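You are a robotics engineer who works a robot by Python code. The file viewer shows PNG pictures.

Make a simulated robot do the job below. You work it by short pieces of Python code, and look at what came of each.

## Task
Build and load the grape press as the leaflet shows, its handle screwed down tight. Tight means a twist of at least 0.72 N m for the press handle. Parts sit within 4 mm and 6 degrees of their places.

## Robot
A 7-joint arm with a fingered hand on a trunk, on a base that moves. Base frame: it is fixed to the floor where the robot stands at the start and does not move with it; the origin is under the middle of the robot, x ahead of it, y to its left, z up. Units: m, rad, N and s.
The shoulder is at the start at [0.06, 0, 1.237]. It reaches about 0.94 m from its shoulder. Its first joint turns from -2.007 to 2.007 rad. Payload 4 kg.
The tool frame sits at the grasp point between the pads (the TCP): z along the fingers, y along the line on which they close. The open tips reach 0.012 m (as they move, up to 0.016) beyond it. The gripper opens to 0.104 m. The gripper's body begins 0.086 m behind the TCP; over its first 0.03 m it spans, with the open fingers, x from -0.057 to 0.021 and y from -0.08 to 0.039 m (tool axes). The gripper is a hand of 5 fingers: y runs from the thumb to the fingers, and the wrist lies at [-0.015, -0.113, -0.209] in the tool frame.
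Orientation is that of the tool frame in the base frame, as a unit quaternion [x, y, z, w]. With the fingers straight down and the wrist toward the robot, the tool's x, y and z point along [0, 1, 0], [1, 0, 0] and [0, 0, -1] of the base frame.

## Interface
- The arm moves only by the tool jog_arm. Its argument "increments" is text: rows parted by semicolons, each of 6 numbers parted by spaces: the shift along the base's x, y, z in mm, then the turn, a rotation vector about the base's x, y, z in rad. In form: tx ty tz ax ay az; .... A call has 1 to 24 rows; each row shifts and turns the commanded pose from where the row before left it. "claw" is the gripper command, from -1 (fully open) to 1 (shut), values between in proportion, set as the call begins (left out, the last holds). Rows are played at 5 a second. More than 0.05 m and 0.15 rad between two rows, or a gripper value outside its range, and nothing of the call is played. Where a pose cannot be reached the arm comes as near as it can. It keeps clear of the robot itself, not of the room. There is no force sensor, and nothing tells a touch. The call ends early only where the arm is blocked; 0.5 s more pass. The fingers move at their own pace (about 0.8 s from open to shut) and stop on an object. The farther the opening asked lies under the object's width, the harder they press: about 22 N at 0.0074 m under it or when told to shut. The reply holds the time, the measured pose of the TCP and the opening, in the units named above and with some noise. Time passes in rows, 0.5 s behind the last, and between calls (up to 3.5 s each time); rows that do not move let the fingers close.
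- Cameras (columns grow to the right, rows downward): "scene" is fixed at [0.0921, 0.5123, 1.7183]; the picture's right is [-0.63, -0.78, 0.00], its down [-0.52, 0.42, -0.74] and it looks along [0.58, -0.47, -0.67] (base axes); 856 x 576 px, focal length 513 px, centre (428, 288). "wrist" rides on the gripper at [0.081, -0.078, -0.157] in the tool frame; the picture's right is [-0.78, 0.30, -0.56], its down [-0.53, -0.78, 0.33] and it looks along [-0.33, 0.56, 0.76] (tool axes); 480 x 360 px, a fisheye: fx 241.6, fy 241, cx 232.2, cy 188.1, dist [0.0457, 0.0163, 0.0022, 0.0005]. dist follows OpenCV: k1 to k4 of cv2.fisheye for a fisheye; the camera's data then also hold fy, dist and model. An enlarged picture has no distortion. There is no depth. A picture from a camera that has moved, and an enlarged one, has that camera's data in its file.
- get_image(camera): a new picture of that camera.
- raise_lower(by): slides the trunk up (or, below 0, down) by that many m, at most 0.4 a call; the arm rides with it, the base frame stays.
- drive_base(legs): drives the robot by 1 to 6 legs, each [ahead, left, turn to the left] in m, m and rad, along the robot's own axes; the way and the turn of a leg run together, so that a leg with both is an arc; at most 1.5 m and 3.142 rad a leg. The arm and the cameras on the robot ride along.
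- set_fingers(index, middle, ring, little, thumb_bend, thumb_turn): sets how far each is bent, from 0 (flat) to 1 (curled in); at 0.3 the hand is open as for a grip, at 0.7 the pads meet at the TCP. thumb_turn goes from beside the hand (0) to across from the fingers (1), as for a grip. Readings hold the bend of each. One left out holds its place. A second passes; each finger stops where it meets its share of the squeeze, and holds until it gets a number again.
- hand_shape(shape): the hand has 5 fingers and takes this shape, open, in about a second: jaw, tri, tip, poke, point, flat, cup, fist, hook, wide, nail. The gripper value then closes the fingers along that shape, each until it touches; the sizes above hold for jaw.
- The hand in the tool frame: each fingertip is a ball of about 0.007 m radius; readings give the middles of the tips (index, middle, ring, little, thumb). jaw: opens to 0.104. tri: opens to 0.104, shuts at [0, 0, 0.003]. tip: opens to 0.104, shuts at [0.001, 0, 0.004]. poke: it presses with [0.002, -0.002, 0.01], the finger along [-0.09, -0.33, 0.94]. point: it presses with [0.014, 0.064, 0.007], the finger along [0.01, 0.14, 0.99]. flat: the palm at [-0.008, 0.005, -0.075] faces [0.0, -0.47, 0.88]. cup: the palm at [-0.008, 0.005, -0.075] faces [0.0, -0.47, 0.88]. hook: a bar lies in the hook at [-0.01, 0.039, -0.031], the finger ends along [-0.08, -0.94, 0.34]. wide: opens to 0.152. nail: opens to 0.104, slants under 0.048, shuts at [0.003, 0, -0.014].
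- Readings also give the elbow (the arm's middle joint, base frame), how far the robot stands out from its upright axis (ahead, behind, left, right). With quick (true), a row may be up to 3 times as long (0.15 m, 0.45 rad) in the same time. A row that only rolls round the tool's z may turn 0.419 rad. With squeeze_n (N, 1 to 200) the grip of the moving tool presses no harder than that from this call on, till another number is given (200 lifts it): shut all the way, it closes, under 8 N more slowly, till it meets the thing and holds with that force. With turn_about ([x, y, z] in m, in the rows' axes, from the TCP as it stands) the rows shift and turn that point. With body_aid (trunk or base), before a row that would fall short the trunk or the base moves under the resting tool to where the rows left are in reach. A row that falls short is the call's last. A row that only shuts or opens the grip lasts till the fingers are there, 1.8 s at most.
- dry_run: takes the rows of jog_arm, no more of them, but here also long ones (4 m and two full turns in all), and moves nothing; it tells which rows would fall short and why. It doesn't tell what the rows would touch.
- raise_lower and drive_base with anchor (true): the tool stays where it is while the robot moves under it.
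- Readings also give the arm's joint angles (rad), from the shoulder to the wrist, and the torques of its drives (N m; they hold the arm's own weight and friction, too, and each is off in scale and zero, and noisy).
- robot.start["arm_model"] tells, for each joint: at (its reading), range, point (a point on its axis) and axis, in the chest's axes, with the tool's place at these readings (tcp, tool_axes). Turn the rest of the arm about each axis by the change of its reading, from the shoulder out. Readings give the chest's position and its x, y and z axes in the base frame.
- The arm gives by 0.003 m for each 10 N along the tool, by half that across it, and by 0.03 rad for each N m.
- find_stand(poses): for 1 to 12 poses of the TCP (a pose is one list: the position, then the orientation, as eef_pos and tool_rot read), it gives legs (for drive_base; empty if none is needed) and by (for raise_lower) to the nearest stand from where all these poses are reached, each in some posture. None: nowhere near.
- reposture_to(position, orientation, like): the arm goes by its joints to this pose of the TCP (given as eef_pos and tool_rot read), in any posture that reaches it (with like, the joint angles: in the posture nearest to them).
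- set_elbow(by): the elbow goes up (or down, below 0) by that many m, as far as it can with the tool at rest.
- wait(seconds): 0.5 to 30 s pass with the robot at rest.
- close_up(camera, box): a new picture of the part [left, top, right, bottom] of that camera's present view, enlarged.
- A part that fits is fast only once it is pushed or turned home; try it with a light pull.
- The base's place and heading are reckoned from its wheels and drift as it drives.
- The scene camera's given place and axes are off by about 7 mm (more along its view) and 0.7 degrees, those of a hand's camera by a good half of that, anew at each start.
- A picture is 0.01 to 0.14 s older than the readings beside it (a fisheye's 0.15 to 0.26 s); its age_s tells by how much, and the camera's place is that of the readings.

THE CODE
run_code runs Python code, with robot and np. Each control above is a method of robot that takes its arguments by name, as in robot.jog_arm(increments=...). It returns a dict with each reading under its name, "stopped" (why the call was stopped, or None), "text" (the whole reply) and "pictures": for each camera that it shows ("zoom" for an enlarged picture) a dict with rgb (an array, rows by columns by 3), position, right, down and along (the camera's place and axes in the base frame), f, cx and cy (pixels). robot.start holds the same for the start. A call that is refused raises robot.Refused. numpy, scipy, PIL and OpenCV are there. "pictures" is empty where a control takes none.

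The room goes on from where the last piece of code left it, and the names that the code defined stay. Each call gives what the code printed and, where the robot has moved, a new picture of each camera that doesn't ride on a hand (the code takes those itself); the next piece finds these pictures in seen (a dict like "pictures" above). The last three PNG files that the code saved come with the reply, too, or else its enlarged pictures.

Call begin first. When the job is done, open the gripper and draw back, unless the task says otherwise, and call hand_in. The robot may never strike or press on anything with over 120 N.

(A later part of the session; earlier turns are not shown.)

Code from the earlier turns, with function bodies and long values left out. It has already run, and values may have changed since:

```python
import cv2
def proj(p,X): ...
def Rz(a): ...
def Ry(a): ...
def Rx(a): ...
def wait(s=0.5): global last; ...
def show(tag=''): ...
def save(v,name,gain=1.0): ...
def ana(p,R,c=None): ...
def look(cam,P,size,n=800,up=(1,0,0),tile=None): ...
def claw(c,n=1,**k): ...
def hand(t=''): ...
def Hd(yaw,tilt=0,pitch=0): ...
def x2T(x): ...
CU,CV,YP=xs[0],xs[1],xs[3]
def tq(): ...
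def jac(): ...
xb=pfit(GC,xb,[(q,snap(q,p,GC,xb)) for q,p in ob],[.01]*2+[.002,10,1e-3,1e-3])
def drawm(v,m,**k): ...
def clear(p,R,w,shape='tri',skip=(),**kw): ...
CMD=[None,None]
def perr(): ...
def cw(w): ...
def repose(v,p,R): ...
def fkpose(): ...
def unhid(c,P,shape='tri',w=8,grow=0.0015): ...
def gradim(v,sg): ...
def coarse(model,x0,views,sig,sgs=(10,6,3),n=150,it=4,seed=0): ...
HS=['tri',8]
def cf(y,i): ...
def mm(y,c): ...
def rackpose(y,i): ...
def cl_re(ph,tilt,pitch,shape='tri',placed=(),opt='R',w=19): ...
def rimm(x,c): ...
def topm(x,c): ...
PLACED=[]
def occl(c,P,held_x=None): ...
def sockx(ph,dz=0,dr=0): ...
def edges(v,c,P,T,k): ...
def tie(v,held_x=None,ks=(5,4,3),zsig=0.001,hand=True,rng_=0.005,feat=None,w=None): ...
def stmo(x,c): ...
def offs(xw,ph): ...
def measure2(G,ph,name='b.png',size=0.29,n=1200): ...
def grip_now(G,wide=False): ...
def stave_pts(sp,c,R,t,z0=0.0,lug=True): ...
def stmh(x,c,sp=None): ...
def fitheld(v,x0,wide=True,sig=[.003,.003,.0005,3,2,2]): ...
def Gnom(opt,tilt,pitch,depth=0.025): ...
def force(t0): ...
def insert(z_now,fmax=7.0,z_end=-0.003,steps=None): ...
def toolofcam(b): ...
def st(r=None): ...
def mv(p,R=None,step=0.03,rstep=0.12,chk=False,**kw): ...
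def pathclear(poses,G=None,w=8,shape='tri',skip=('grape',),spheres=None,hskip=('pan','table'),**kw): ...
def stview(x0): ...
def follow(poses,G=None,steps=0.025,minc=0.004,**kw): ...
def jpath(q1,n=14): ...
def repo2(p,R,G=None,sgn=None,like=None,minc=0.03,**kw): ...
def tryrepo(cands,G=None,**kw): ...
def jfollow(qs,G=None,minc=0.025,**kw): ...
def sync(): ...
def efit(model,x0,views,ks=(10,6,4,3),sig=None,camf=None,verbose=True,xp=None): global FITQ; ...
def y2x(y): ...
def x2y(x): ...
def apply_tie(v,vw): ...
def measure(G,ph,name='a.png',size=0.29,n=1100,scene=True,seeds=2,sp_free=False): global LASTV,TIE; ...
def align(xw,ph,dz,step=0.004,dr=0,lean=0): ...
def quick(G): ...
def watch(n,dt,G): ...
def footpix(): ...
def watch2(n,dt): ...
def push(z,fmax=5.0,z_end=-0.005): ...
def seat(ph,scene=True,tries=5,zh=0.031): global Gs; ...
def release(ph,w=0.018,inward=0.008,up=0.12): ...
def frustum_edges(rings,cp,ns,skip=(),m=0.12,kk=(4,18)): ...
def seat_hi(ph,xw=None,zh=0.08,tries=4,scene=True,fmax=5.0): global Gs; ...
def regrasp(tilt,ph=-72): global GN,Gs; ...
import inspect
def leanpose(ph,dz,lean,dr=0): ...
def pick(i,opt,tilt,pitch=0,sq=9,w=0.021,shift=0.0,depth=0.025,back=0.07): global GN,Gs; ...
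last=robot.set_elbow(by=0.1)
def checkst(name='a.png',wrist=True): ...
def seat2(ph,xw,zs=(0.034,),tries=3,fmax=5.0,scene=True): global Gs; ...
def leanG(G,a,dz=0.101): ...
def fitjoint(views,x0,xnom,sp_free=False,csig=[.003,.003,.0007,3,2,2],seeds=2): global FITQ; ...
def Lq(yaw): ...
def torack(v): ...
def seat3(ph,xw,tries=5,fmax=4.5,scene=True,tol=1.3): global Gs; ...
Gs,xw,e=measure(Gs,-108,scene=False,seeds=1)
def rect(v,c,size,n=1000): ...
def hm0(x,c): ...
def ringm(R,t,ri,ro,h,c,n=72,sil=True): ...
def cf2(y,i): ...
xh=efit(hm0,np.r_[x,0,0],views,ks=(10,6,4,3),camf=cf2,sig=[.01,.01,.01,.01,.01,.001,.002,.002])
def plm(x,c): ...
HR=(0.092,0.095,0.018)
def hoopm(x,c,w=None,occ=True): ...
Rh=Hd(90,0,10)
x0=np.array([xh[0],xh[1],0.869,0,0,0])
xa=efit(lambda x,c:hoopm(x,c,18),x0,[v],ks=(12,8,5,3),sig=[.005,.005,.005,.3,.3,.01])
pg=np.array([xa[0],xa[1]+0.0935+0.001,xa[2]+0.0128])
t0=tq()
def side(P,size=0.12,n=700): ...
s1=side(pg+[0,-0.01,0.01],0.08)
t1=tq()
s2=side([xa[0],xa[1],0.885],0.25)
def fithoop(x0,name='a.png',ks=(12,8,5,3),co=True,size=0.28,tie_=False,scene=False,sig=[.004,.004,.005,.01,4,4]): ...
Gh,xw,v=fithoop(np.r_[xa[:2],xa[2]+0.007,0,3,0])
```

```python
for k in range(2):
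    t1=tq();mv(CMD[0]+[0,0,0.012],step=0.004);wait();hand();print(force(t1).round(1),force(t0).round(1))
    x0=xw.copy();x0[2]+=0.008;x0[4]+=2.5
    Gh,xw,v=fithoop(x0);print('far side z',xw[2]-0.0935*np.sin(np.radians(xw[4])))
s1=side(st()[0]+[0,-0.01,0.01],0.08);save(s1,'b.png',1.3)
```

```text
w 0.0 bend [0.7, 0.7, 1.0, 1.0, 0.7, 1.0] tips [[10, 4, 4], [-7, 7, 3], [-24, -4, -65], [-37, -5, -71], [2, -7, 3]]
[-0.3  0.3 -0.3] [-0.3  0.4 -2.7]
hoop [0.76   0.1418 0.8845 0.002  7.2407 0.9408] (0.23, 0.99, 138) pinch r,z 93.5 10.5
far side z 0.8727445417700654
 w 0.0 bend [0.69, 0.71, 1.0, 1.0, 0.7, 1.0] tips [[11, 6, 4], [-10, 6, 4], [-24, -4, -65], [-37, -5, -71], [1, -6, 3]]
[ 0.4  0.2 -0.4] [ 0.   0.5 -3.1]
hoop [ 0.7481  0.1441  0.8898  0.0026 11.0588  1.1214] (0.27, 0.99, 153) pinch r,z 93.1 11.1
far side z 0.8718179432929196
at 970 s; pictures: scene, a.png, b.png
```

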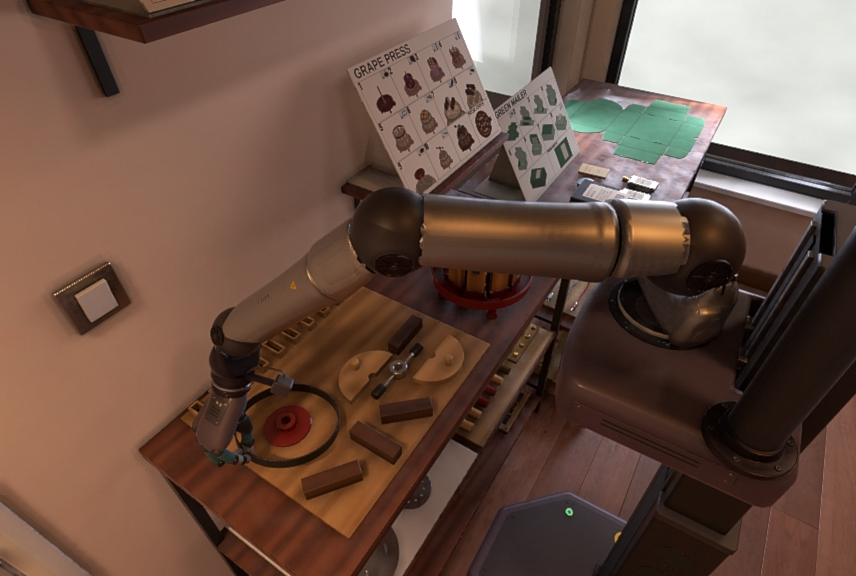

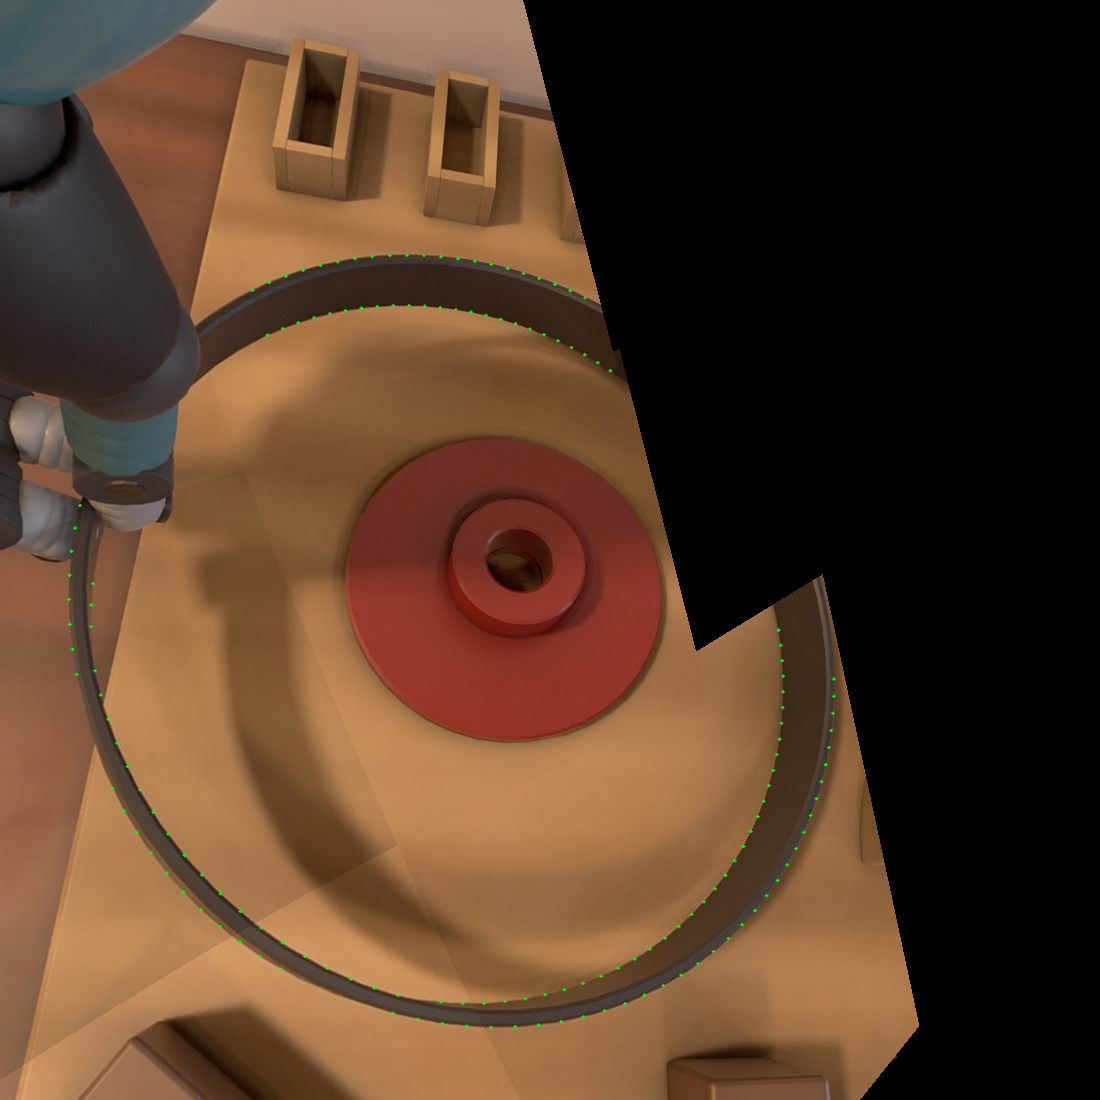

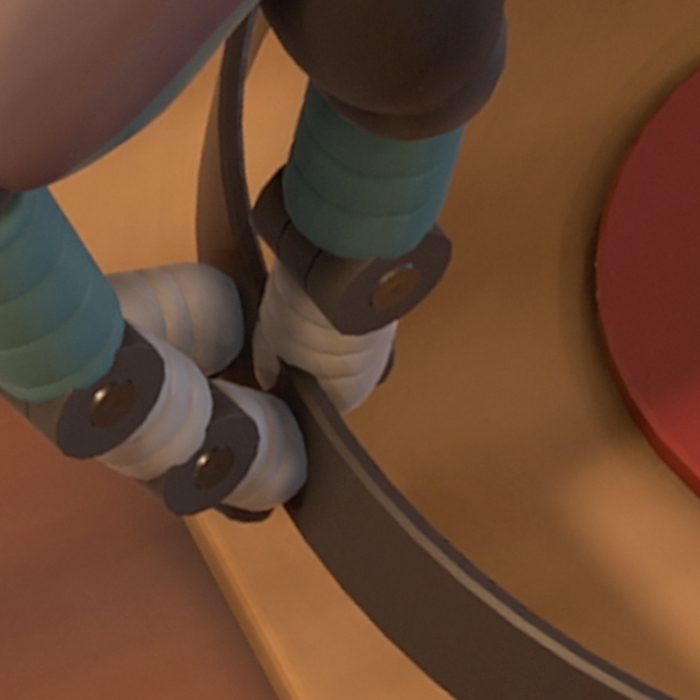

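```python
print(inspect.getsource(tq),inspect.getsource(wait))
def tqm(n=4):
    T=[]
    for k in range(n):wait(0.5);T.append(np.array(last['joint torques']))
    return np.mean(T,0),np.std(T,0)
mv(CMD[0]+[0,0,-0.008],step=0.003);TA,sd=tqm(5);pA=CMD[0].copy();print(force(t0).round(2),TA-t0,sd)
mv(pg,step=0.004);wait();Gh,xw,v=fithoop(np.r_[xw[:2],0.8714,0,0,0])
claw(cw(0.018),3);mv(pA+[0,0,0.012],step=0.01);mv(pA,step=0.003);TBb,sd=tqm(5);print(TA-TBb,sd)
W_=1/np.array([.5,.6,.5,.4,.1,.1,.1]);J=jac();print(np.linalg.lstsq(J[:3].T*W_[:,None],-(TA-TBb)*W_,rcond=None)[0]);print(J[2])
```

```text
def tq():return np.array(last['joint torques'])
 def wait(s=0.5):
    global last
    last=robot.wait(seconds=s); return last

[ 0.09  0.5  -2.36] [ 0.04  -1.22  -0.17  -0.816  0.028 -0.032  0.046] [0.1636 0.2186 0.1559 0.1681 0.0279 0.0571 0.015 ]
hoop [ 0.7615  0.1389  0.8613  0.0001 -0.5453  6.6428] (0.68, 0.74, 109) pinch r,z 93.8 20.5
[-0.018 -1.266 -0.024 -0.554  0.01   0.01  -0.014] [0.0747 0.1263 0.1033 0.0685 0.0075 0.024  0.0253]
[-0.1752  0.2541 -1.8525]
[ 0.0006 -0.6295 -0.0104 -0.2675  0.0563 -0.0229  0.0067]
at 983 s; pictures: scene, a.png
```

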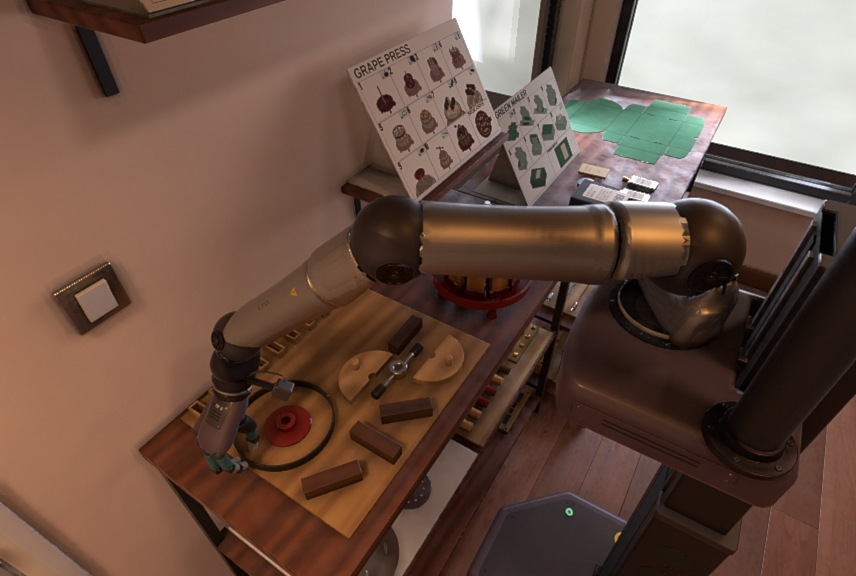

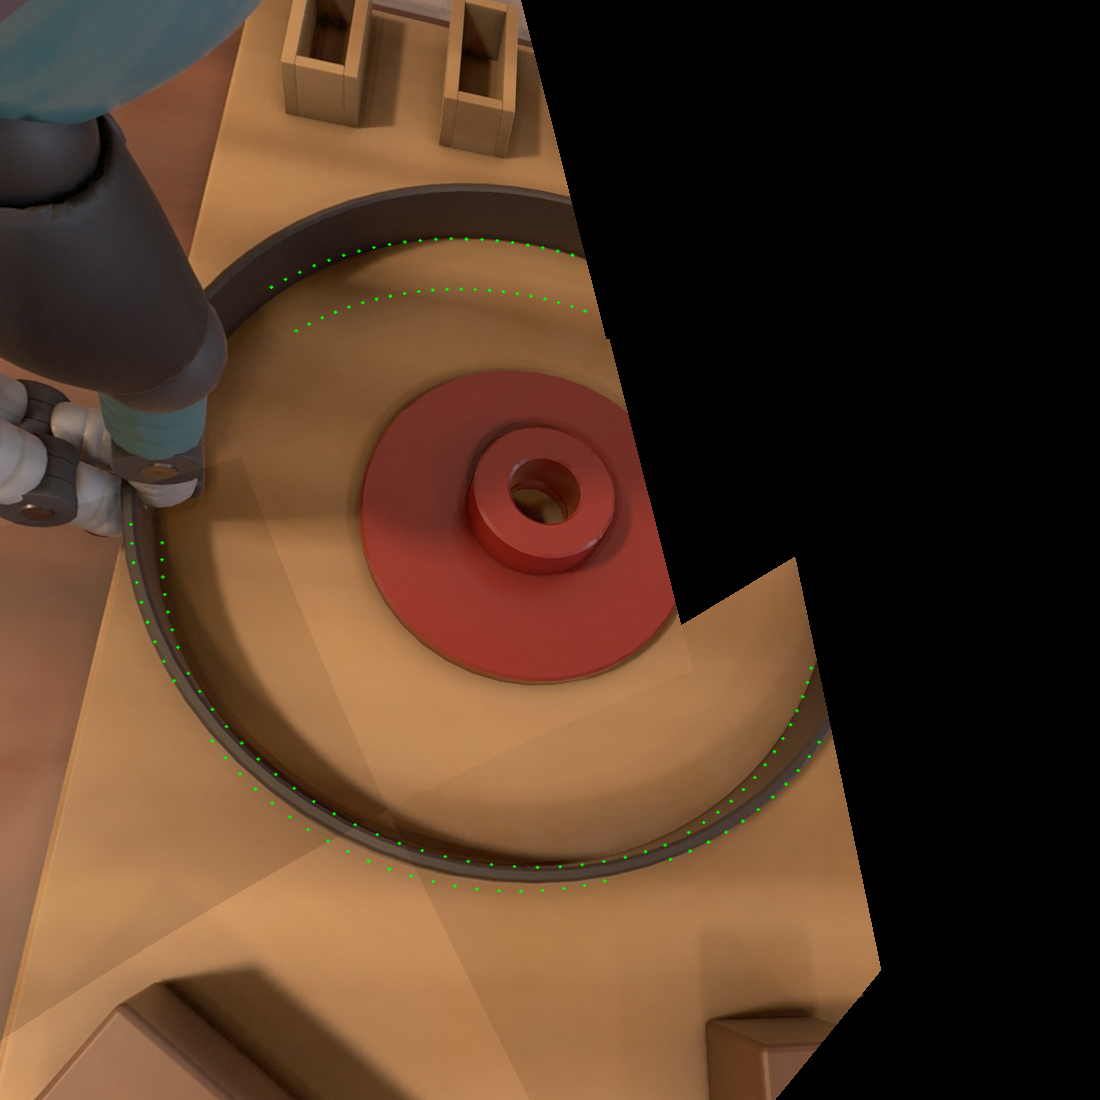

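```python
HS[1]=18
mv(CMD[0]+[0,0,0.005],Hd(90,0,0));wait()
v=look('wrist',[0.752,0.145,0.875],0.27,1100,up=(1,0,0))
x0=np.array([0.750,0.143,0.8714,0,0,0]);xa=coarse(hoopm,x0,[v],[.006,.004,.001,.01,.1,.1],sgs=(14,8,4));v['uh']=None
xa=efit(hoopm,xa,[v],ks=(8,5,3),sig=[.005,.005,.005,.01,.1,.1]);print(xa,perr())
save(drawm(v,hoopm(xa,v)),'a.png')
```

```text
fit med px, inl, n 0.43 0.97 116
[ 0.7652  0.1388  0.8716 -0.0009  0.0137  0.0711] [-0.48 -0.63  1.38 -0.3   0.14 -0.1 ]
at 984 s; pictures: scene, a.png
```

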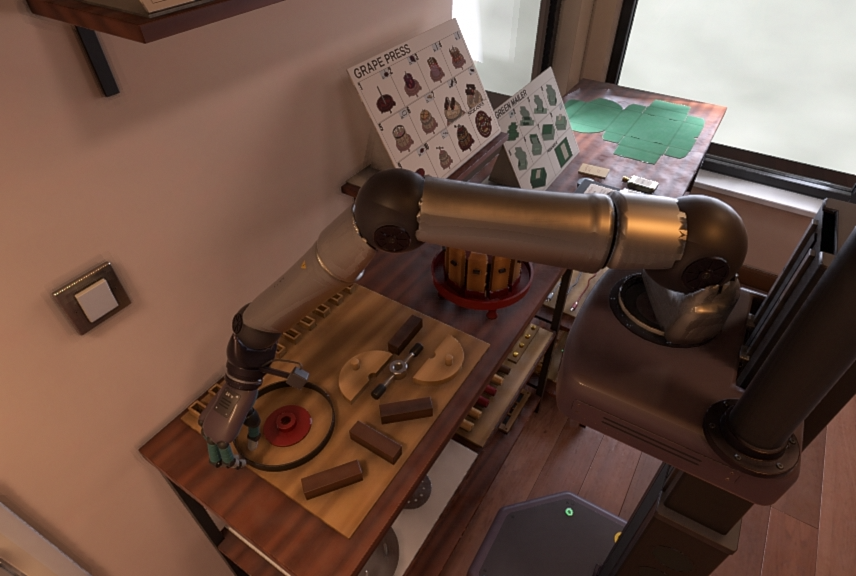

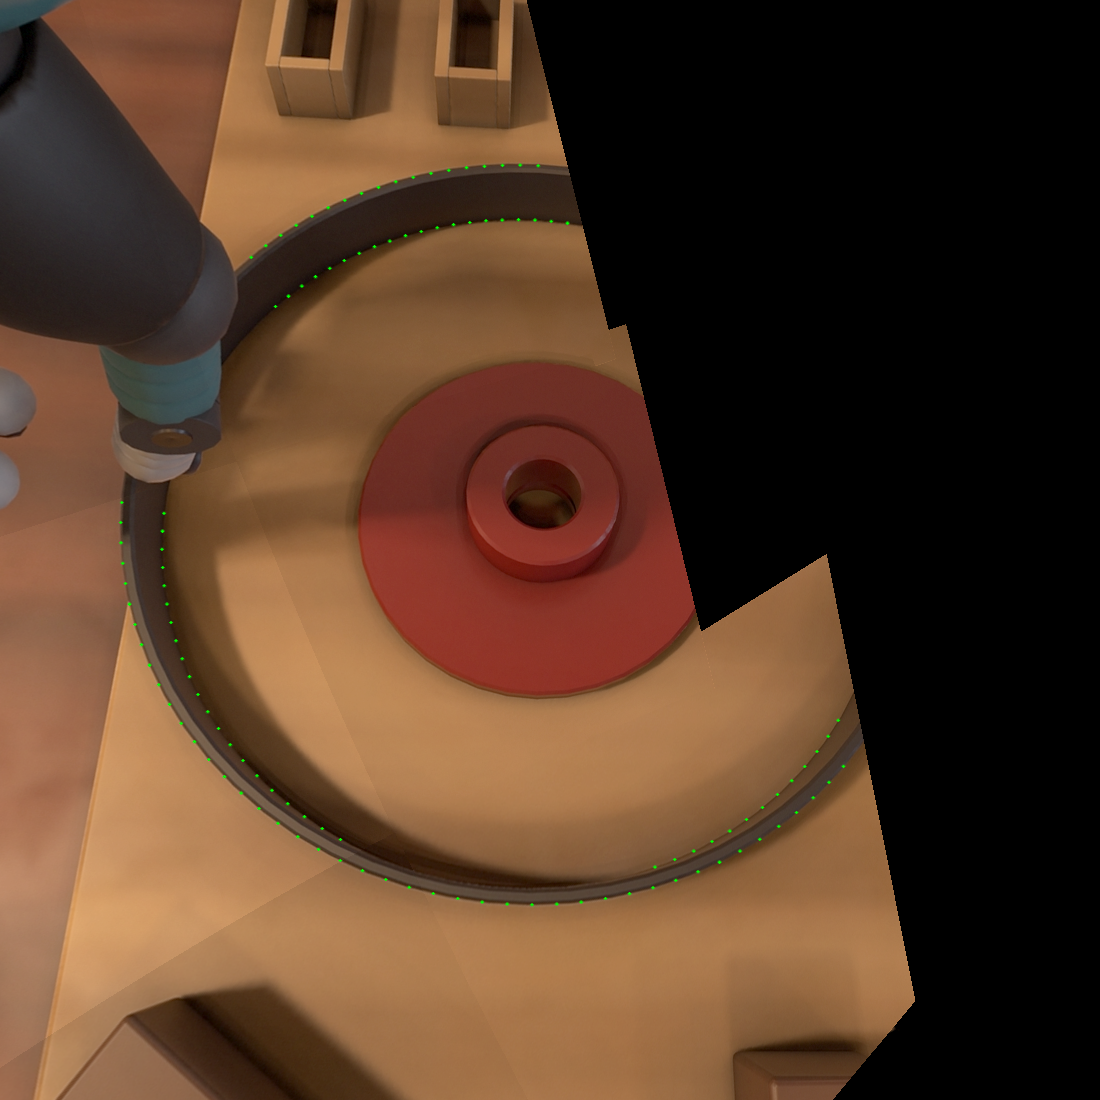

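```python
def hoopg(c,ph,z,r=0.0935):return np.array([c[0]+r*np.cos(np.radians(ph)),c[1]+r*np.sin(np.radians(ph)),z])
for ph in(115,126):
    for pit in(0,20,35,45):print(ph,pit,[o[2] for o in ana(hoopg(xa,ph,0.885),Hd(ph,0,pit)) if o[0]==0 and o[2][5]>0])
for ph in(90,126):
    for z in(1.16,1.03):print('press',ph,z,[o[2] for o in ana(hoopg((CU,CV),ph,z),Hd(ph,0,38)) if o[0]==0 and o[2][5]>0],clear(hoopg((CU,CV),ph,z),Hd(ph,0,38),2,'tri',placed=PLACED))
```

```text
115 0 [array([-0.4063,  1.6077,  0.    ,  0.7133,  0.7952,  1.0026, -2.0953])]
115 20 [array([-0.5351,  1.5438, -0.    ,  0.7625,  0.4006,  0.8399, -1.7307])]
115 35 [array([-0.6348,  1.5732,  0.    ,  0.6904,  0.0441,  0.8685, -1.3888])]
115 45 [array([-0.6979,  1.6348, -0.    ,  0.5806, -0.1642,  0.9678, -1.2011])]
126 0 [array([-0.4118,  1.6187,  0.    ,  0.6872,  0.7192,  1.1076, -2.198 ])]
126 20 [array([-0.5402,  1.5115,  0.    ,  0.8395,  0.3976,  0.8515, -1.9204])]
126 35 [array([-0.6441,  1.5047, -0.    ,  0.8517,  0.0488,  0.782 , -1.5778])]
126 45 [array([-0.7118,  1.5343,  0.    ,  0.8141, -0.1929,  0.8132, -1.3411])]
press 90 1.16 [array([ 0.3731,  0.5815, -0.    ,  1.7635, -0.0205,  0.7889, -1.9177])] (0.0843, 'spindle', 'thumb')
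press 90 1.03 [array([ 0.3724,  0.8823,  0.    ,  1.7443, -0.0299,  0.5074, -1.9053])] (-0.0008, 'st108', 'thumb')
press 126 1.16 [array([ 0.491 ,  0.4442,  0.    ,  2.0007, -0.0087,  0.6794, -2.6715])] (0.0843, 'spindle', 'thumb')
press 126 1.03 [array([ 0.4901,  0.7971, -0.    ,  1.98  , -0.0162,  0.3473, -2.6622])] (-0.0008, 'st144', 'thumb')
at 984 s; pictures: none, as the robot has not moved
```

```python
PH=115
follow([(np.array([0.72,0.18,1.03]),Hd(100,0,10))],None,w=18)
repo2(hoopg(xa,PH,1.03),Hd(PH,0,10),None,sgn=1,w=18)
claw(cw(0.016),2)
follow([(hoopg(xa,PH,0.915),Hd(PH,0,0))],None,w=18,steps=0.02);wait();show()
v=look('wrist',[xa[0],xa[1],0.875],0.27,1100,up=(1,0,0))
xb=efit(hoopm,xa,[v],ks=(12,8,5,3),sig=[.005,.005,.005,.01,.1,.1]);print(xb,perr());save(drawm(v,hoopm(xb,v)),'a.png')
e=perr()[:3]/1000;pg=hoopg(xb,PH,xb[2]+0.016)-np.r_[e[:2],0]*0.7
mv(pg,step=0.005);t0=tqm(2)[0]
for k in range(6):
    mv(CMD[0]+[0,0,-0.0015]);F=force(t0);print(round((st()[0][2]-xb[2])*1000,1),F.round(1))
    if F[2]>2.0:break
```

```text
clear (0.0377, 'table', 'index', 0, np.float64(0.0))
repo clear (0.0064, 'switch', 'rest', 5, np.float64(1.0)) [-0.4671  1.2019 -0.      1.0096  0.5741  0.9885 -1.8647]
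Traceback (most recent call last):
  File "code154", line 4, in <module>
    repo2(hoopg(xa,PH,1.03),Hd(PH,0,10),None,sgn=1,w=18)
    ~~~~~^^^^^^^^^^^^^^^^^^^^^^^^^^^^^^^^^^^^^^^^^^^^^^^
  File "code84", line 7, in repo2
    if c[0]<minc:raise Exception('too tight')
                 ^^^^^^^^^^^^^^^^^^^^^^^^^^^^
Exception: too tight
at 986 s; pictures: scene
```

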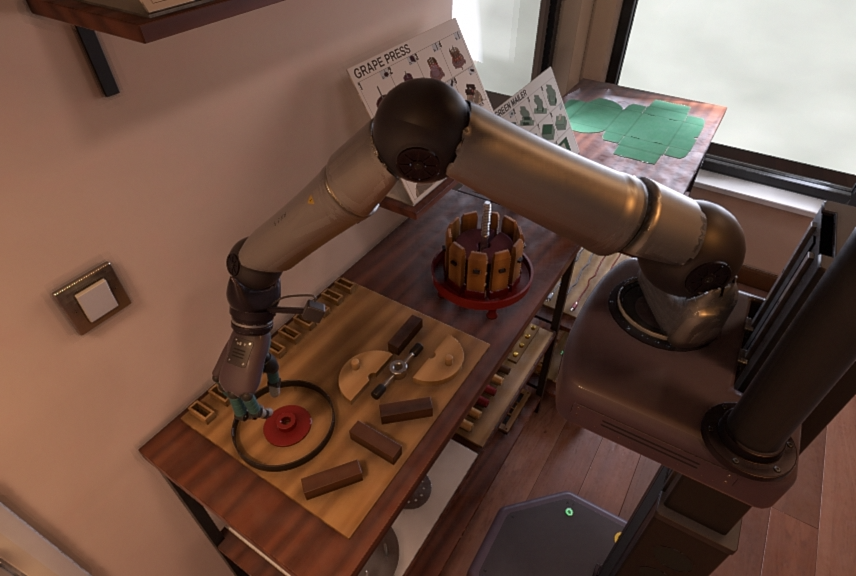

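```python
follow([(np.array([0.60,0.08,1.08]),Hd(100,0,10))],None,w=18)
repo2(np.array([0.60,0.08,1.08]),Hd(PH,0,10),None,sgn=1,w=18,minc=0.06)
claw(cw(0.016),2)
follow([(hoopg(xa,PH,1.0),Hd(PH,0,0)),(hoopg(xa,PH,0.915),Hd(PH,0,0))],None,w=18,steps=0.025);wait();show()
v=look('wrist',[xa[0],xa[1],0.875],0.27,1100,up=(1,0,0))
xb=efit(hoopm,xa,[v],ks=(12,8,5,3),sig=[.005,.005,.005,.01,.1,.1]);print(xb,perr());save(drawm(v,hoopm(xb,v)),'a.png')
e=perr()[:3]/1000;pg=hoopg(xb,PH,xb[2]+0.016)-np.r_[e[:2],0]*0.7
assert FITQ[1]>0.85
mv(pg,step=0.005);t0=tqm(2)[0]
for k in range(6):
    mv(CMD[0]+[0,0,-0.0015]);F=force(t0);print(round((st()[0][2]-xb[2])*1000,1),F.round(1))
    if F[2]>2.0:break
```

```text
clear (0.1477, 'table', 'index', 0, np.float64(0.0))
repo clear (0.1741, 'wall', 'rest', 5, np.float64(1.0)) [-0.3092  0.7554 -0.      1.791   0.6946  0.7821 -2.2337]
repo p [0.6004 0.0793 1.0806] w 0.0203 q [-0.311  0.745 -0.005  1.798  0.698  0.787 -2.239]
clear (0.0355, 'table', 'index', 1, np.float64(1.0))
 p [0.7248 0.223  0.9147] w 0.0163 q [-0.382  1.491  0.059  0.829  0.721  0.988 -2.072]
fit med px, inl, n 0.39 0.98 129
[ 0.7658  0.1397  0.8712 -0.0009 -0.0281  0.0148] [-0.94 -0.53 -0.29 -0.35 -0.06  0.18]
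15.6 [ 0.3 -0.2  0.5]
14.7 [0.3 0.  0.3]
12.9 [-0.2 -0.4  0.9]
11.8 [-0.3  0.1 -0.1]
10.8 [ 0.1 -0.2  2.1]
at 1004 s; pictures: scene, a.png
```

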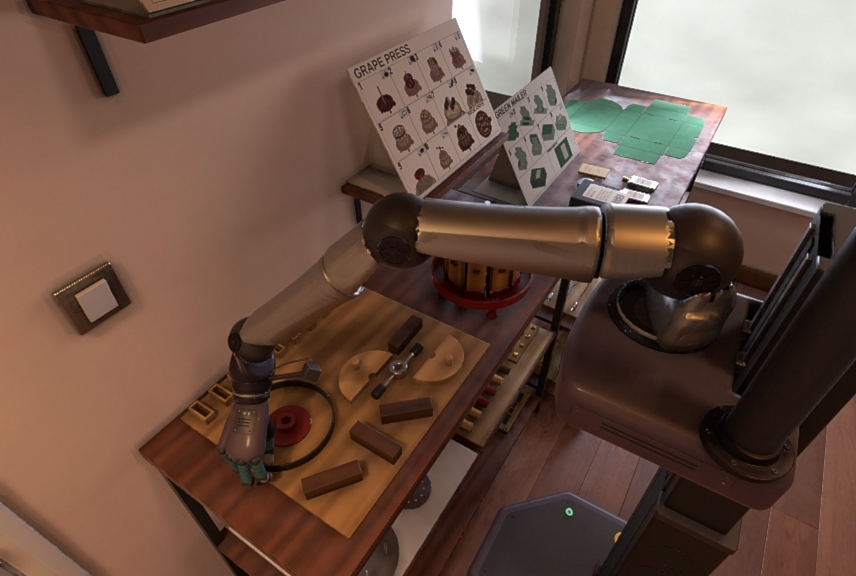

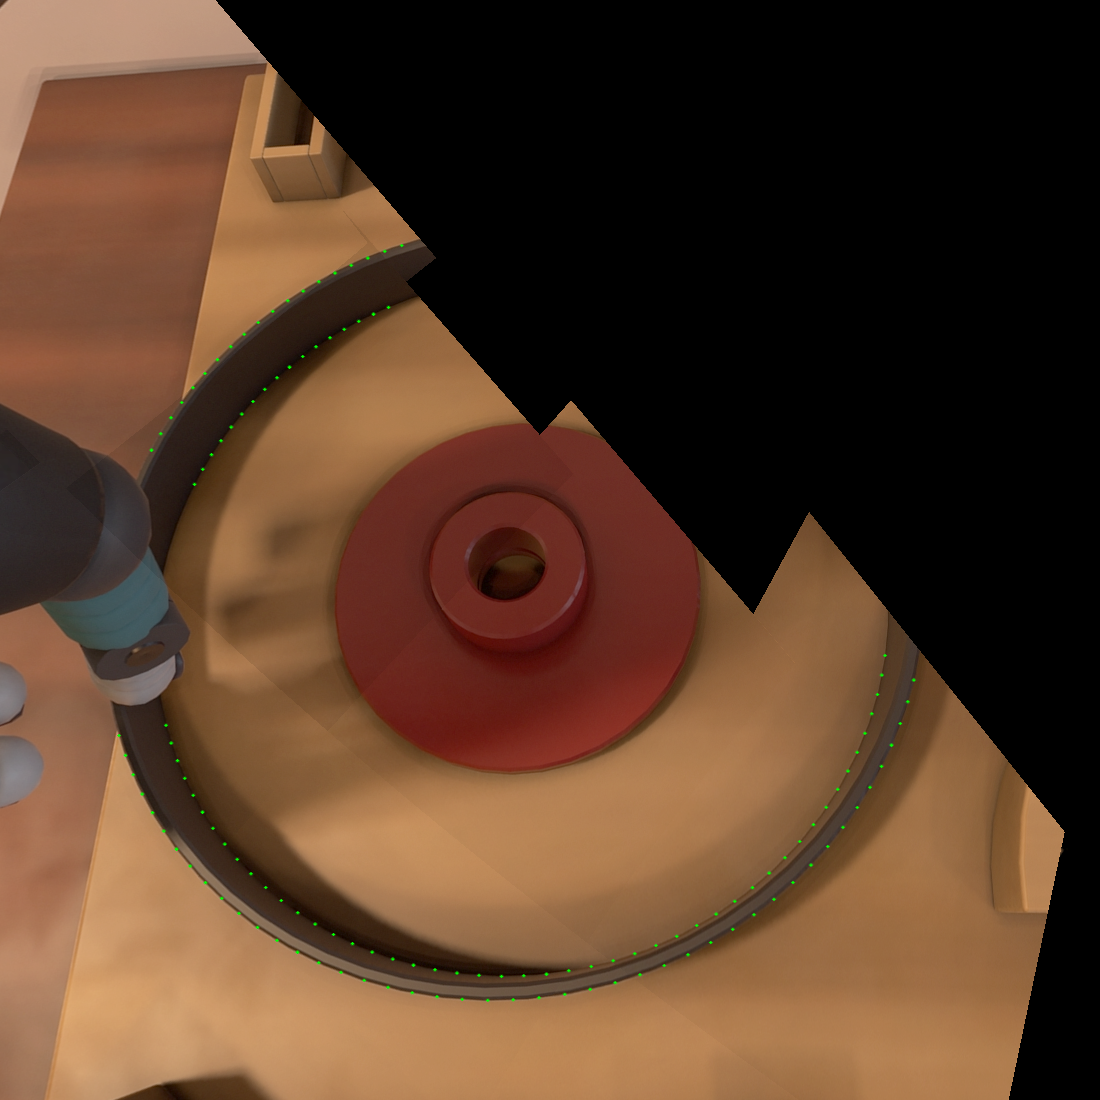

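```python
mv(CMD[0]+[0,0,0.0007]);claw(1,4,squeeze_n=200);wait();hand();HS[1]=2
mv(CMD[0]+[0,0,0.010],step=0.003)
def pinchpt():return CMD[0]+CMD[1]@[0,0,0.0035]
def rollto(R,dp=(0,0,0),**k):
    c=pinchpt()+np.array(dp);mv(c-R@[0,0,0.0035],R,**k)
xw=np.r_[xb[:2],xb[2]+0.005,0,3*np.sin(np.radians(PH)),-3*np.cos(np.radians(PH))]
def farz(x):
    R,t=x2T(x);return t[2]-0.0935*np.hypot(R[2,0],R[2,1])
for pit in(15,25,32):
    rollto(Hd(PH,0,pit),rstep=0.04);wait();hand()
    Gh,xw,v=fithoop(xw,sig=[.005,.005,.003,.01,2,2]);print(pit,'lowest',round(farz(xw),4),force(t0).round(1))
s1=side(st()[0]+[0,0,0.01],0.08);save(s1,'b.png',1.3)
```

```text
w 0.0004 bend [0.7, 0.7, 1.0, 1.0, 0.71, 1.0] tips [[8, 6, 3], [-13, 6, 3], [-25, -6, -66], [-36, -5, -70], [-1, -5, 2]]
 w 0.0 bend [0.71, 0.7, 1.0, 1.0, 0.7, 1.0] tips [[9, 5, 3], [-8, 6, 3], [-25, -5, -66], [-37, -7, -70], [0, -7, 3]]
hoop [0.7657 0.141  0.8757 0.0016 2.9664 0.9287] (0.29, 0.99, 143) pinch r,z 93.5 7.4
15 lowest 0.8707 [-1.5  1.1 -1.9]
 w 0.0 bend [0.7, 0.7, 1.0, 1.0, 0.7, 1.0] tips [[8, 6, 4], [-6, 6, 3], [-25, -5, -66], [-37, -7, -70], [1, -7, 3]]
hoop [ 0.761   0.1296  0.8805  0.0032 -1.7025  2.7619] (1.01, 0.7, 118) pinch r,z 101.2 9.3
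25 lowest 0.8752 [-2.   1.8 -2.5]
 w 0.0 bend [0.7, 0.7, 1.0, 1.0, 0.7, 1.0] tips [[8, 6, 4], [-6, 6, 3], [-25, -5, -66], [-37, -7, -70], [1, -7, 3]]
hoop [ 0.7605  0.1305  0.8819  0.0017 -5.6373  2.7657] (1.0, 0.63, 108) pinch r,z 99.4 14.5
32 lowest 0.8717 [-2.7  1.9 -2.8]
at 1014 s; pictures: scene, a.png, b.png
```

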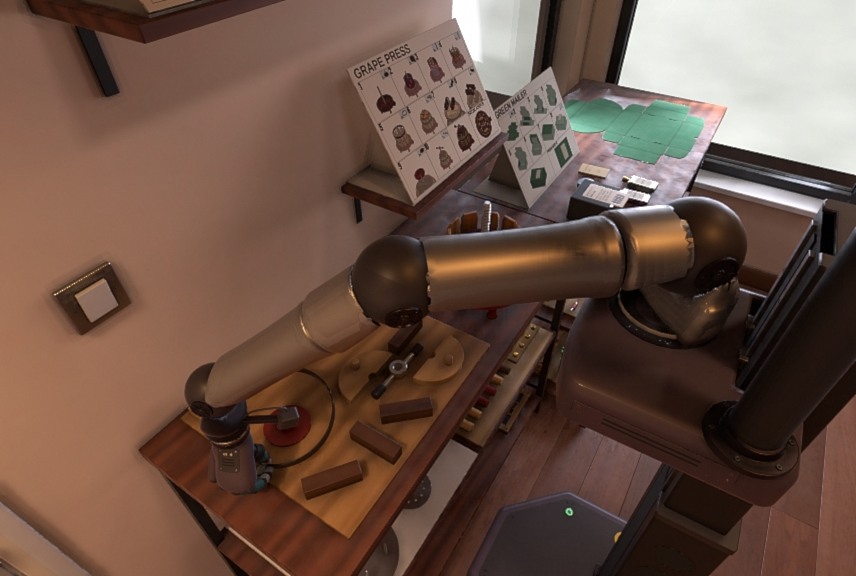

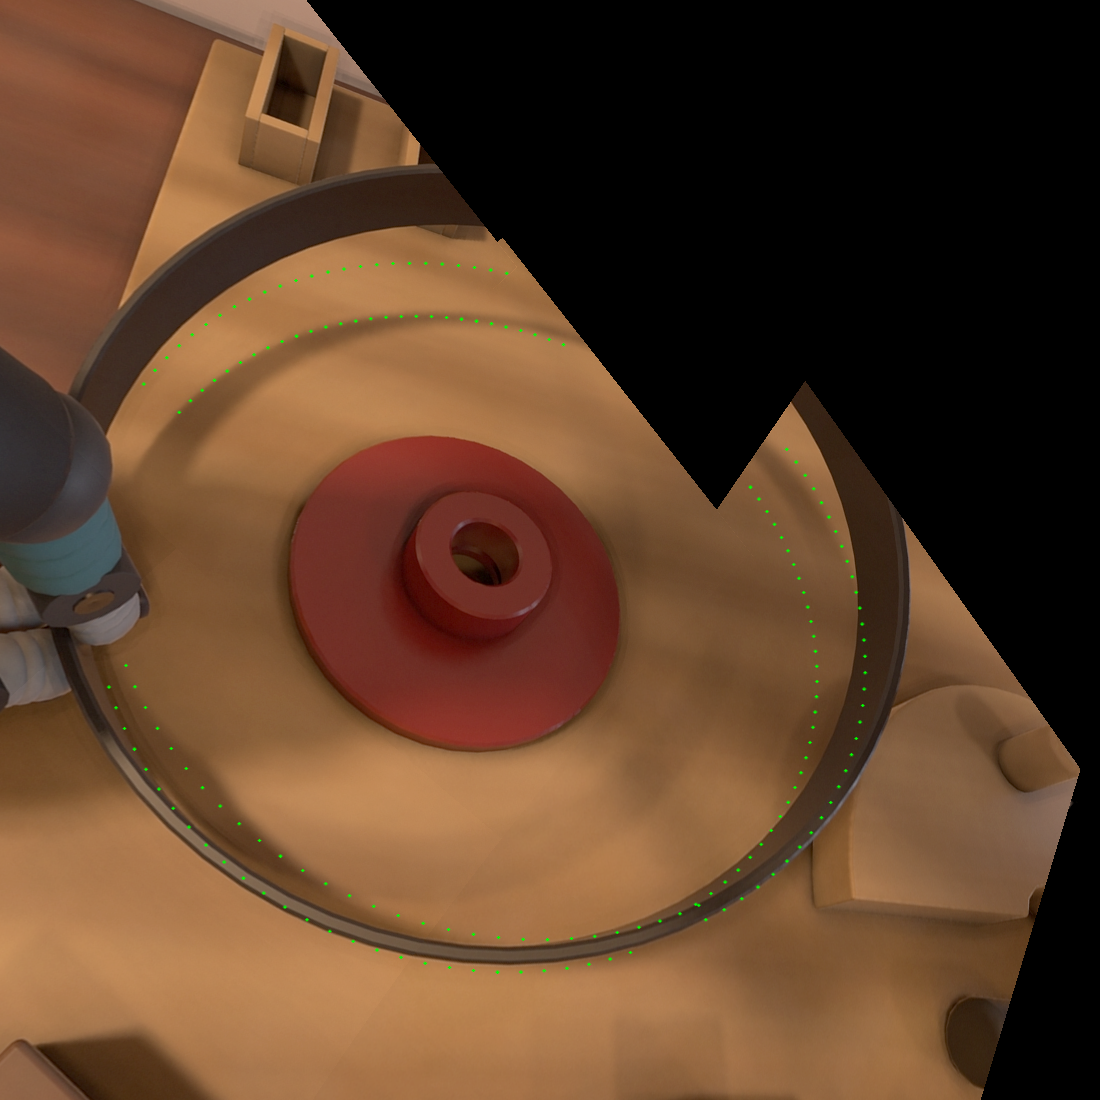

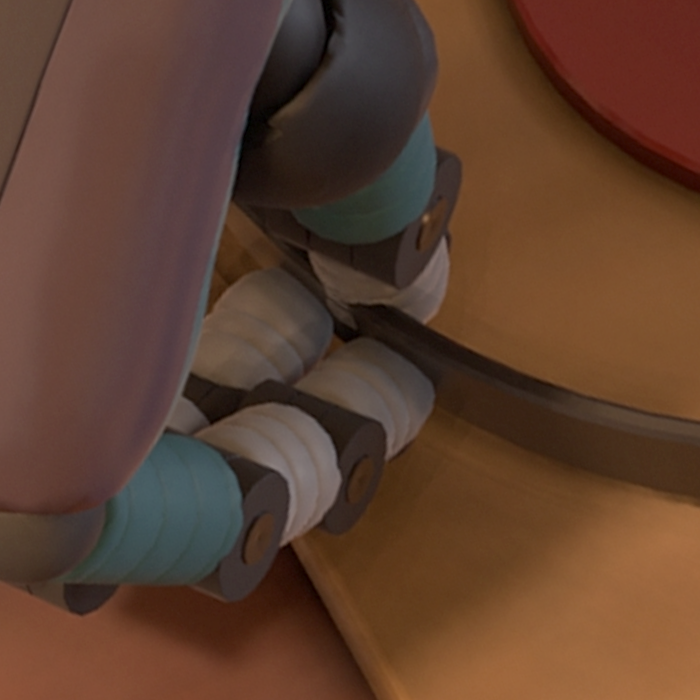

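```python
def hoop_from(p,R,al,ya,ro,zc=0.0074):
    """hoop pose from the pinch: al relative pitch, ya yaw, ro roll (deg)"""
    Rg=R@Rx(-al)@Rz(ya)@Ry(ro)   # tool-like frame, z down along the hoop's axis, y outward
    c=p+R@[0,0,0.0035]-Rg[:,1]*0.0935+Rg[:,2]*zc
    n=-Rg[:,2];ax=np.cross([0,0,1],n);s=np.linalg.norm(ax);rv=ax/max(s,1e-9)*np.arctan2(s,n[2])
    return np.r_[c,0,np.degrees(rv[:2])]
def fithoop2(als=np.arange(5,45,1.5),yas=np.arange(-9,9.1,1.5),ros=(-4,-2,0,2,4),name='a.png',tie_=False,size=0.28,cen=None,occ=None):
    p,R=st();x0=hoop_from(p,R,np.mean(als),0,0);v=look('wrist',x0[:3] if cen is None else cen,size,1100,up=(1,0,0))
    if tie_:tie_(v)
    p,R=v['tool'];J=gradim(v,5);n=v['rgb'].shape[0];S=[]
    for al in als:
        v['uh']=None
        for ya in yas:
            for ro in ros:
                x=hoop_from(p,R,al,ya,ro);P,T,w=hoopm(x,v);k=w>0;uv=proj(v,P[k]);d=proj(v,P[k]+1e-4*T[k])-uv;d/=np.linalg.norm(d,axis=1)[:,None]
                q=np.clip(uv.round().astype(int),0,n-1);j=J[q[:,1],q[:,0]]
                a=j[:,0]*d[:,1]**2-2*j[:,1]*d[:,0]*d[:,1]+j[:,2]*d[:,0]**2;S.append(((2*a-j[:,0]-j[:,2]).mean(),al,ya,ro))
    b=max(S);x=hoop_from(p,R,*b[1:]);v['uh']=None
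    x=efit(hoopm,x,[v],ks=(10,6,4,3),sig=[.004,.004,.004,.01,5,5],verbose=False)
    Ro,t=x2T(x);G=(R.T@Ro,R.T@(t-p));g=Ro.T@(p+R@[0,0,0.0035]-t);nn=-G[0][:,2]
    print('hoop',x.round(4),FITQ,'seed',np.round(b,2),'pinch r,z',round(np.hypot(*g[:2])*1000,1),round(g[2]*1000,1),'rel pitch %.1f'%np.degrees(np.arctan2(nn[1],nn[2])))
    save(drawm(v,hoopm(x,v)),name);return G,x,v
Gh,xw,v=fithoop2()
```

```text
hoop [  0.7607   0.1387   0.9028  -0.     -11.5455  -6.9584] (0.25, 0.95, 140) seed [ 3.69 20.    3.   -2.  ] pinch r,z 93.3 7.4 rel pitch 18.7
at 1014 s; pictures: a.png
```

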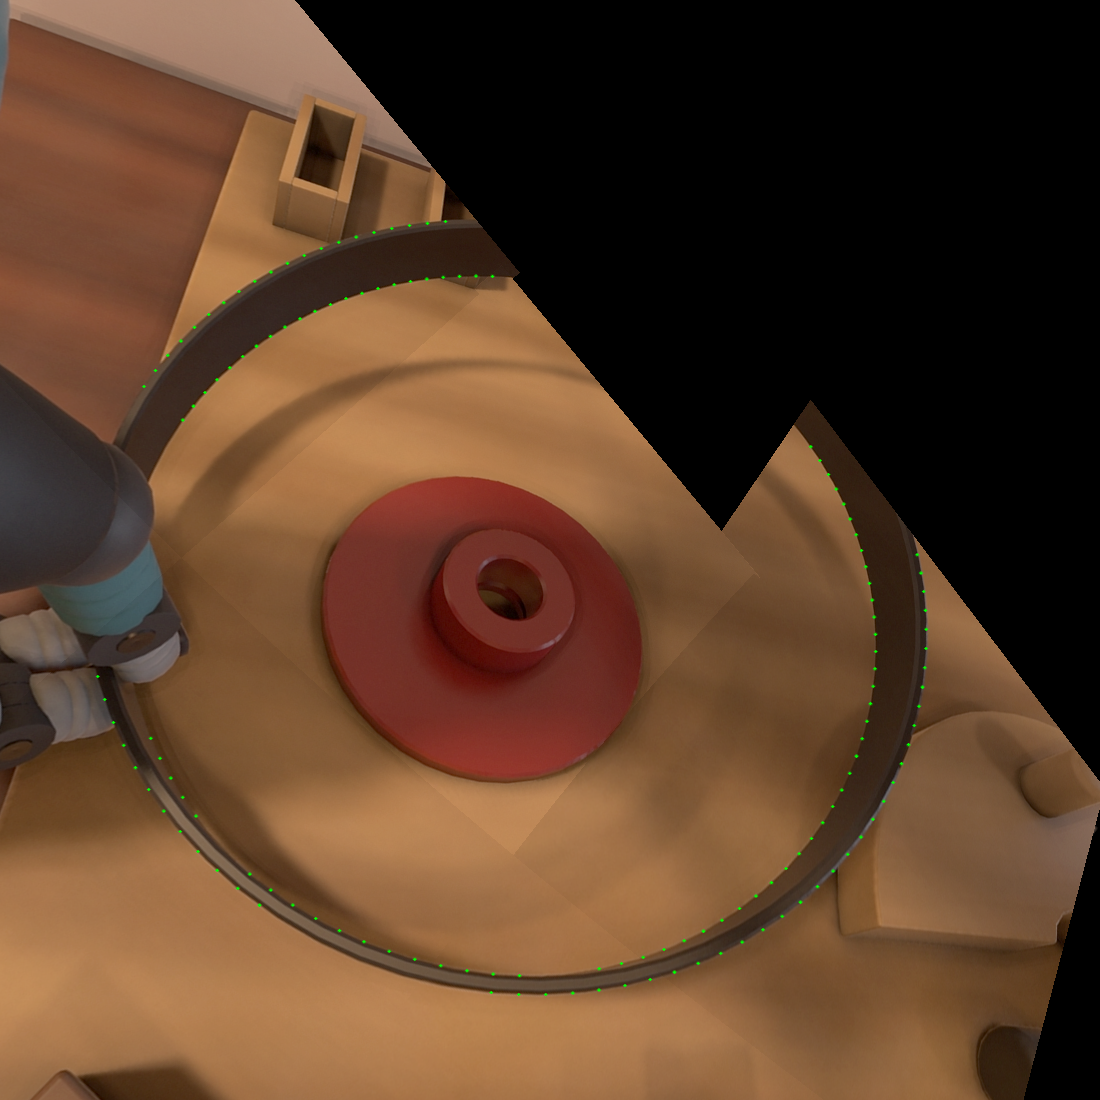

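```python
rollto(Hd(PH,0,21),dp=(0,0,0.012),rstep=0.04,step=0.004);wait(1);hand()
Gh,xw,v=fithoop2(als=np.arange(12,30,1.5));wait(6);hand()
Gh,xw,v=fithoop2(als=np.arange(12,30,1.5))
```

```text
w 0.0 bend [0.7, 0.71, 1.0, 1.0, 0.7, 1.0] tips [[9, 8, 4], [-11, 4, 2], [-25, -5, -66], [-37, -7, -70], [1, -6, 2]]
hoop [ 0.7534  0.1343  0.8951  0.      1.0823 -3.5684] (0.44, 0.87, 135) seed [ 3.62 21.    7.5  -4.  ] pinch r,z 94.3 5.5 rel pitch 20.5
 w 0.0 bend [0.7, 0.7, 1.0, 1.0, 0.7, 1.0] tips [[8, 7, 2], [-9, 6, 5], [-25, -5, -66], [-37, -7, -70], [1, -7, 2]]
hoop [ 0.7648  0.1389  0.8902 -0.      5.9113 -4.9016] (0.5, 0.83, 144) seed [ 3.49 24.    0.   -4.  ] pinch r,z 94.6 4.9 rel pitch 24.4
at 1022 s; pictures: scene, a.png
```

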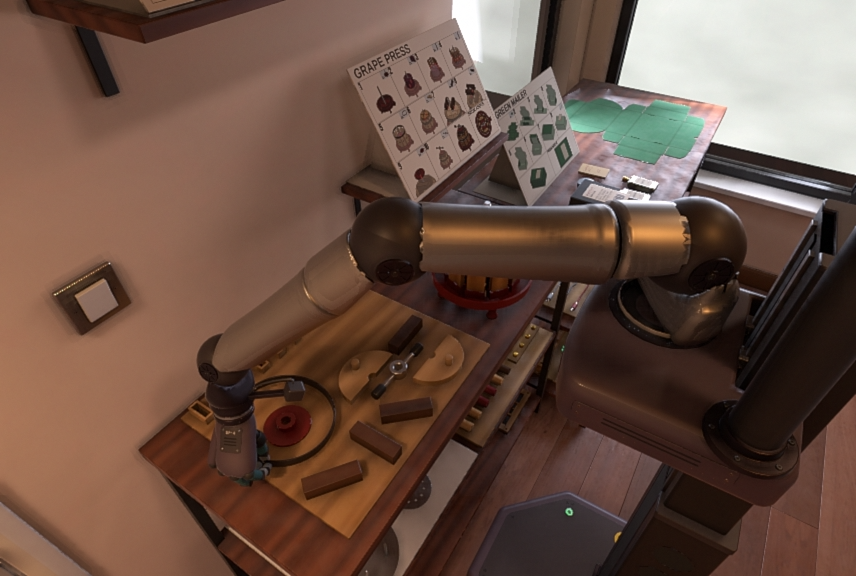

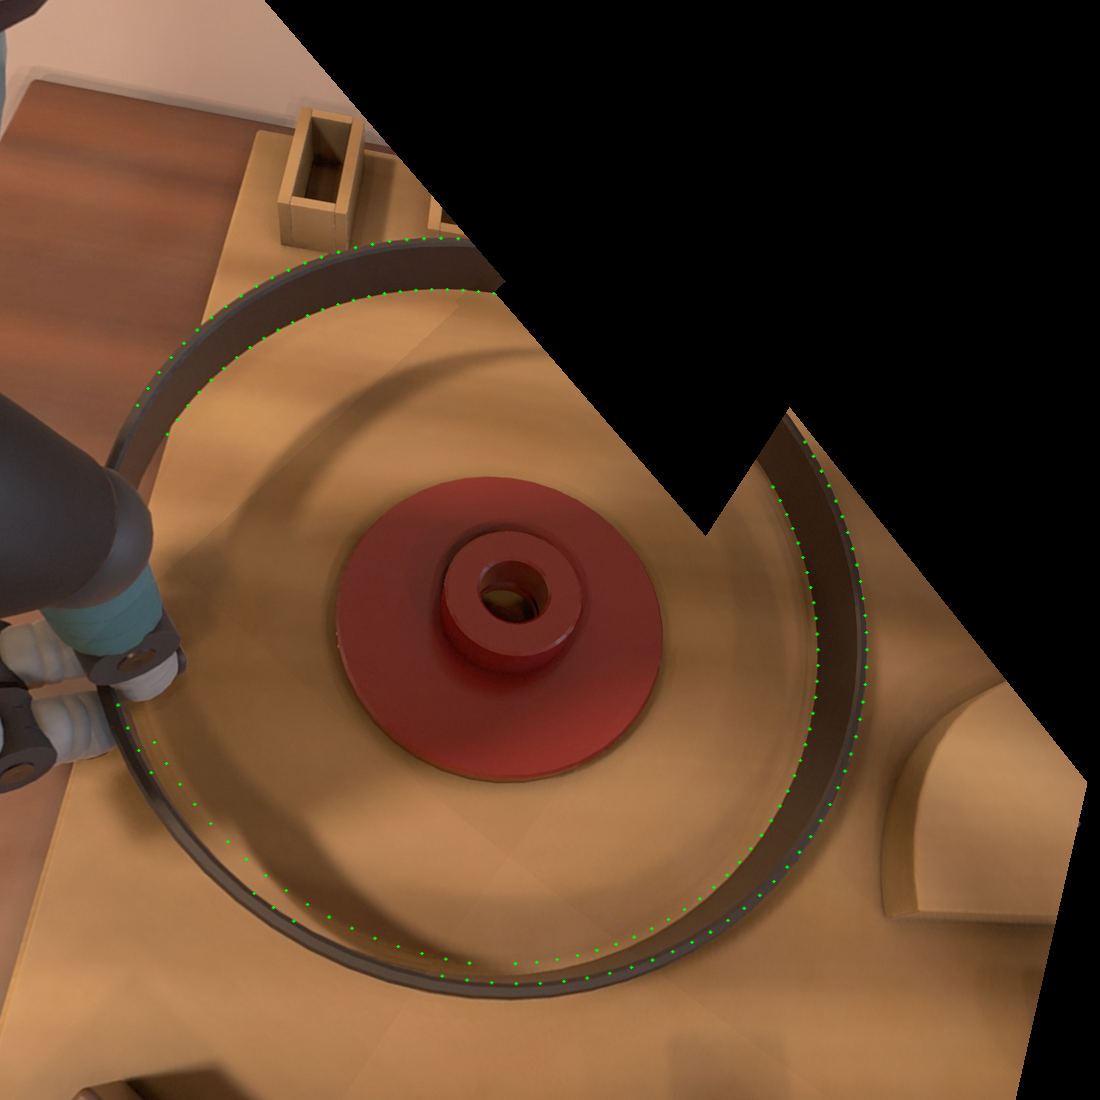

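```python
def fithoop2(als=np.arange(12,40,1.5),yas=np.arange(-10.5,10.6,1.5),ros=(-4,0,4),zcs=(0.0075,0.0105),name='a.png',tie_=None,size=0.28,cen=None,v=None):
    p,R=st();x0=hoop_from(p,R,np.mean(als),0,0)
    if v is None:v=look('wrist',x0[:3] if cen is None else cen,size,1000,up=(1,0,0))
    if tie_:tie_(v)
    p,R=v['tool'];J=gradim(v,5);n=v['rgb'].shape[0];S=[];L=cv2.GaussianBlur(np.log(v['rgb'][...,0]+8.),(0,0),1.5)
    for al in als:
        v['uh']=None
        for ya in yas:
            for ro in ros:
              for zc in zcs:
                x=hoop_from(p,R,al,ya,ro,zc);P,T,w=hoopm(x,v);k=w>0;uv=proj(v,P[k]);d=proj(v,P[k]+1e-4*T[k])-uv;d/=np.linalg.norm(d,axis=1)[:,None]
                q=np.clip(uv.round().astype(int),0,n-1);j=J[q[:,1],q[:,0]]
                a=j[:,0]*d[:,1]**2-2*j[:,1]*d[:,0]*d[:,1]+j[:,2]*d[:,0]**2;S.append(((2*a-j[:,0]-j[:,2]).mean(),al,ya,ro,zc))
    S.sort(reverse=True);best=None
    for b in S[:5]:
        x=hoop_from(p,R,*b[1:]);v['uh']=None
        x=efit(hoopm,x,[v],ks=(12,7,4,3),sig=[.004,.004,.004,.01,5,5],verbose=False)
        sc=FITQ[1]*FITQ[2]
        if best is None or sc>best[0]:best=(sc,x,FITQ)
    x=best[1];globals()['FITQ']=best[2]
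    Ro,t=x2T(x);G=(R.T@Ro,R.T@(t-p));g=Ro.T@(p+R@[0,0,0.0035]-t);nn=-G[0][:,2]
    print('hoop',x.round(4),FITQ,'pinch r,z',round(np.hypot(*g[:2])*1000,1),round(g[2]*1000,1),'rel pitch %.1f roll %.1f xoff %.1f'%(np.degrees(np.arctan2(nn[1],nn[2])),np.degrees(np.arcsin(nn[0])),G[1][0]*1000))
    save(drawm(v,hoopm(x,v)),name);return G,x,v
Gh,xw,v=fithoop2()
for k in range(8):
    wait(0.5);t=np.array(last['fingertips'])*1000;print(t[[0,1,4]].round(1).tolist())
Gh,xw,v=fithoop2()
```

```text
hoop [ 0.7648  0.1388  0.8902 -0.      6.065  -4.9067] (0.48, 0.87, 139) pinch r,z 94.7 4.7 rel pitch 24.5 roll -7.1 xoff -0.0
[[8.3, 6.7, 2.3], [-9.3, 5.5, 4.7], [1.1, -6.7, 2.5]]
[[8.3, 6.7, 2.3], [-9.3, 5.5, 4.7], [1.1, -6.7, 2.5]]
[[8.3, 6.7, 2.3], [-9.3, 5.5, 4.7], [0.2, -5.1, 3.2]]
[[8.3, 6.7, 2.3], [-9.3, 5.5, 4.7], [0.2, -5.1, 3.2]]
[[8.3, 6.7, 2.3], [-9.3, 5.5, 4.7], [0.2, -5.1, 3.2]]
[[8.3, 6.7, 2.3], [-9.3, 5.5, 4.7], [0.2, -5.1, 3.2]]
[[8.3, 6.7, 2.3], [-9.3, 5.5, 4.7], [0.2, -5.1, 3.2]]
[[8.3, 6.7, 2.3], [-9.3, 5.5, 4.7], [0.2, -5.1, 3.2]]
hoop [ 0.7633  0.1407  0.8899 -0.      4.6535 -5.8522] (0.27, 0.99, 154) pinch r,z 92.2 7.7 rel pitch 22.8 roll -7.4 xoff 0.5
at 1026 s; pictures: scene, a.png
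```

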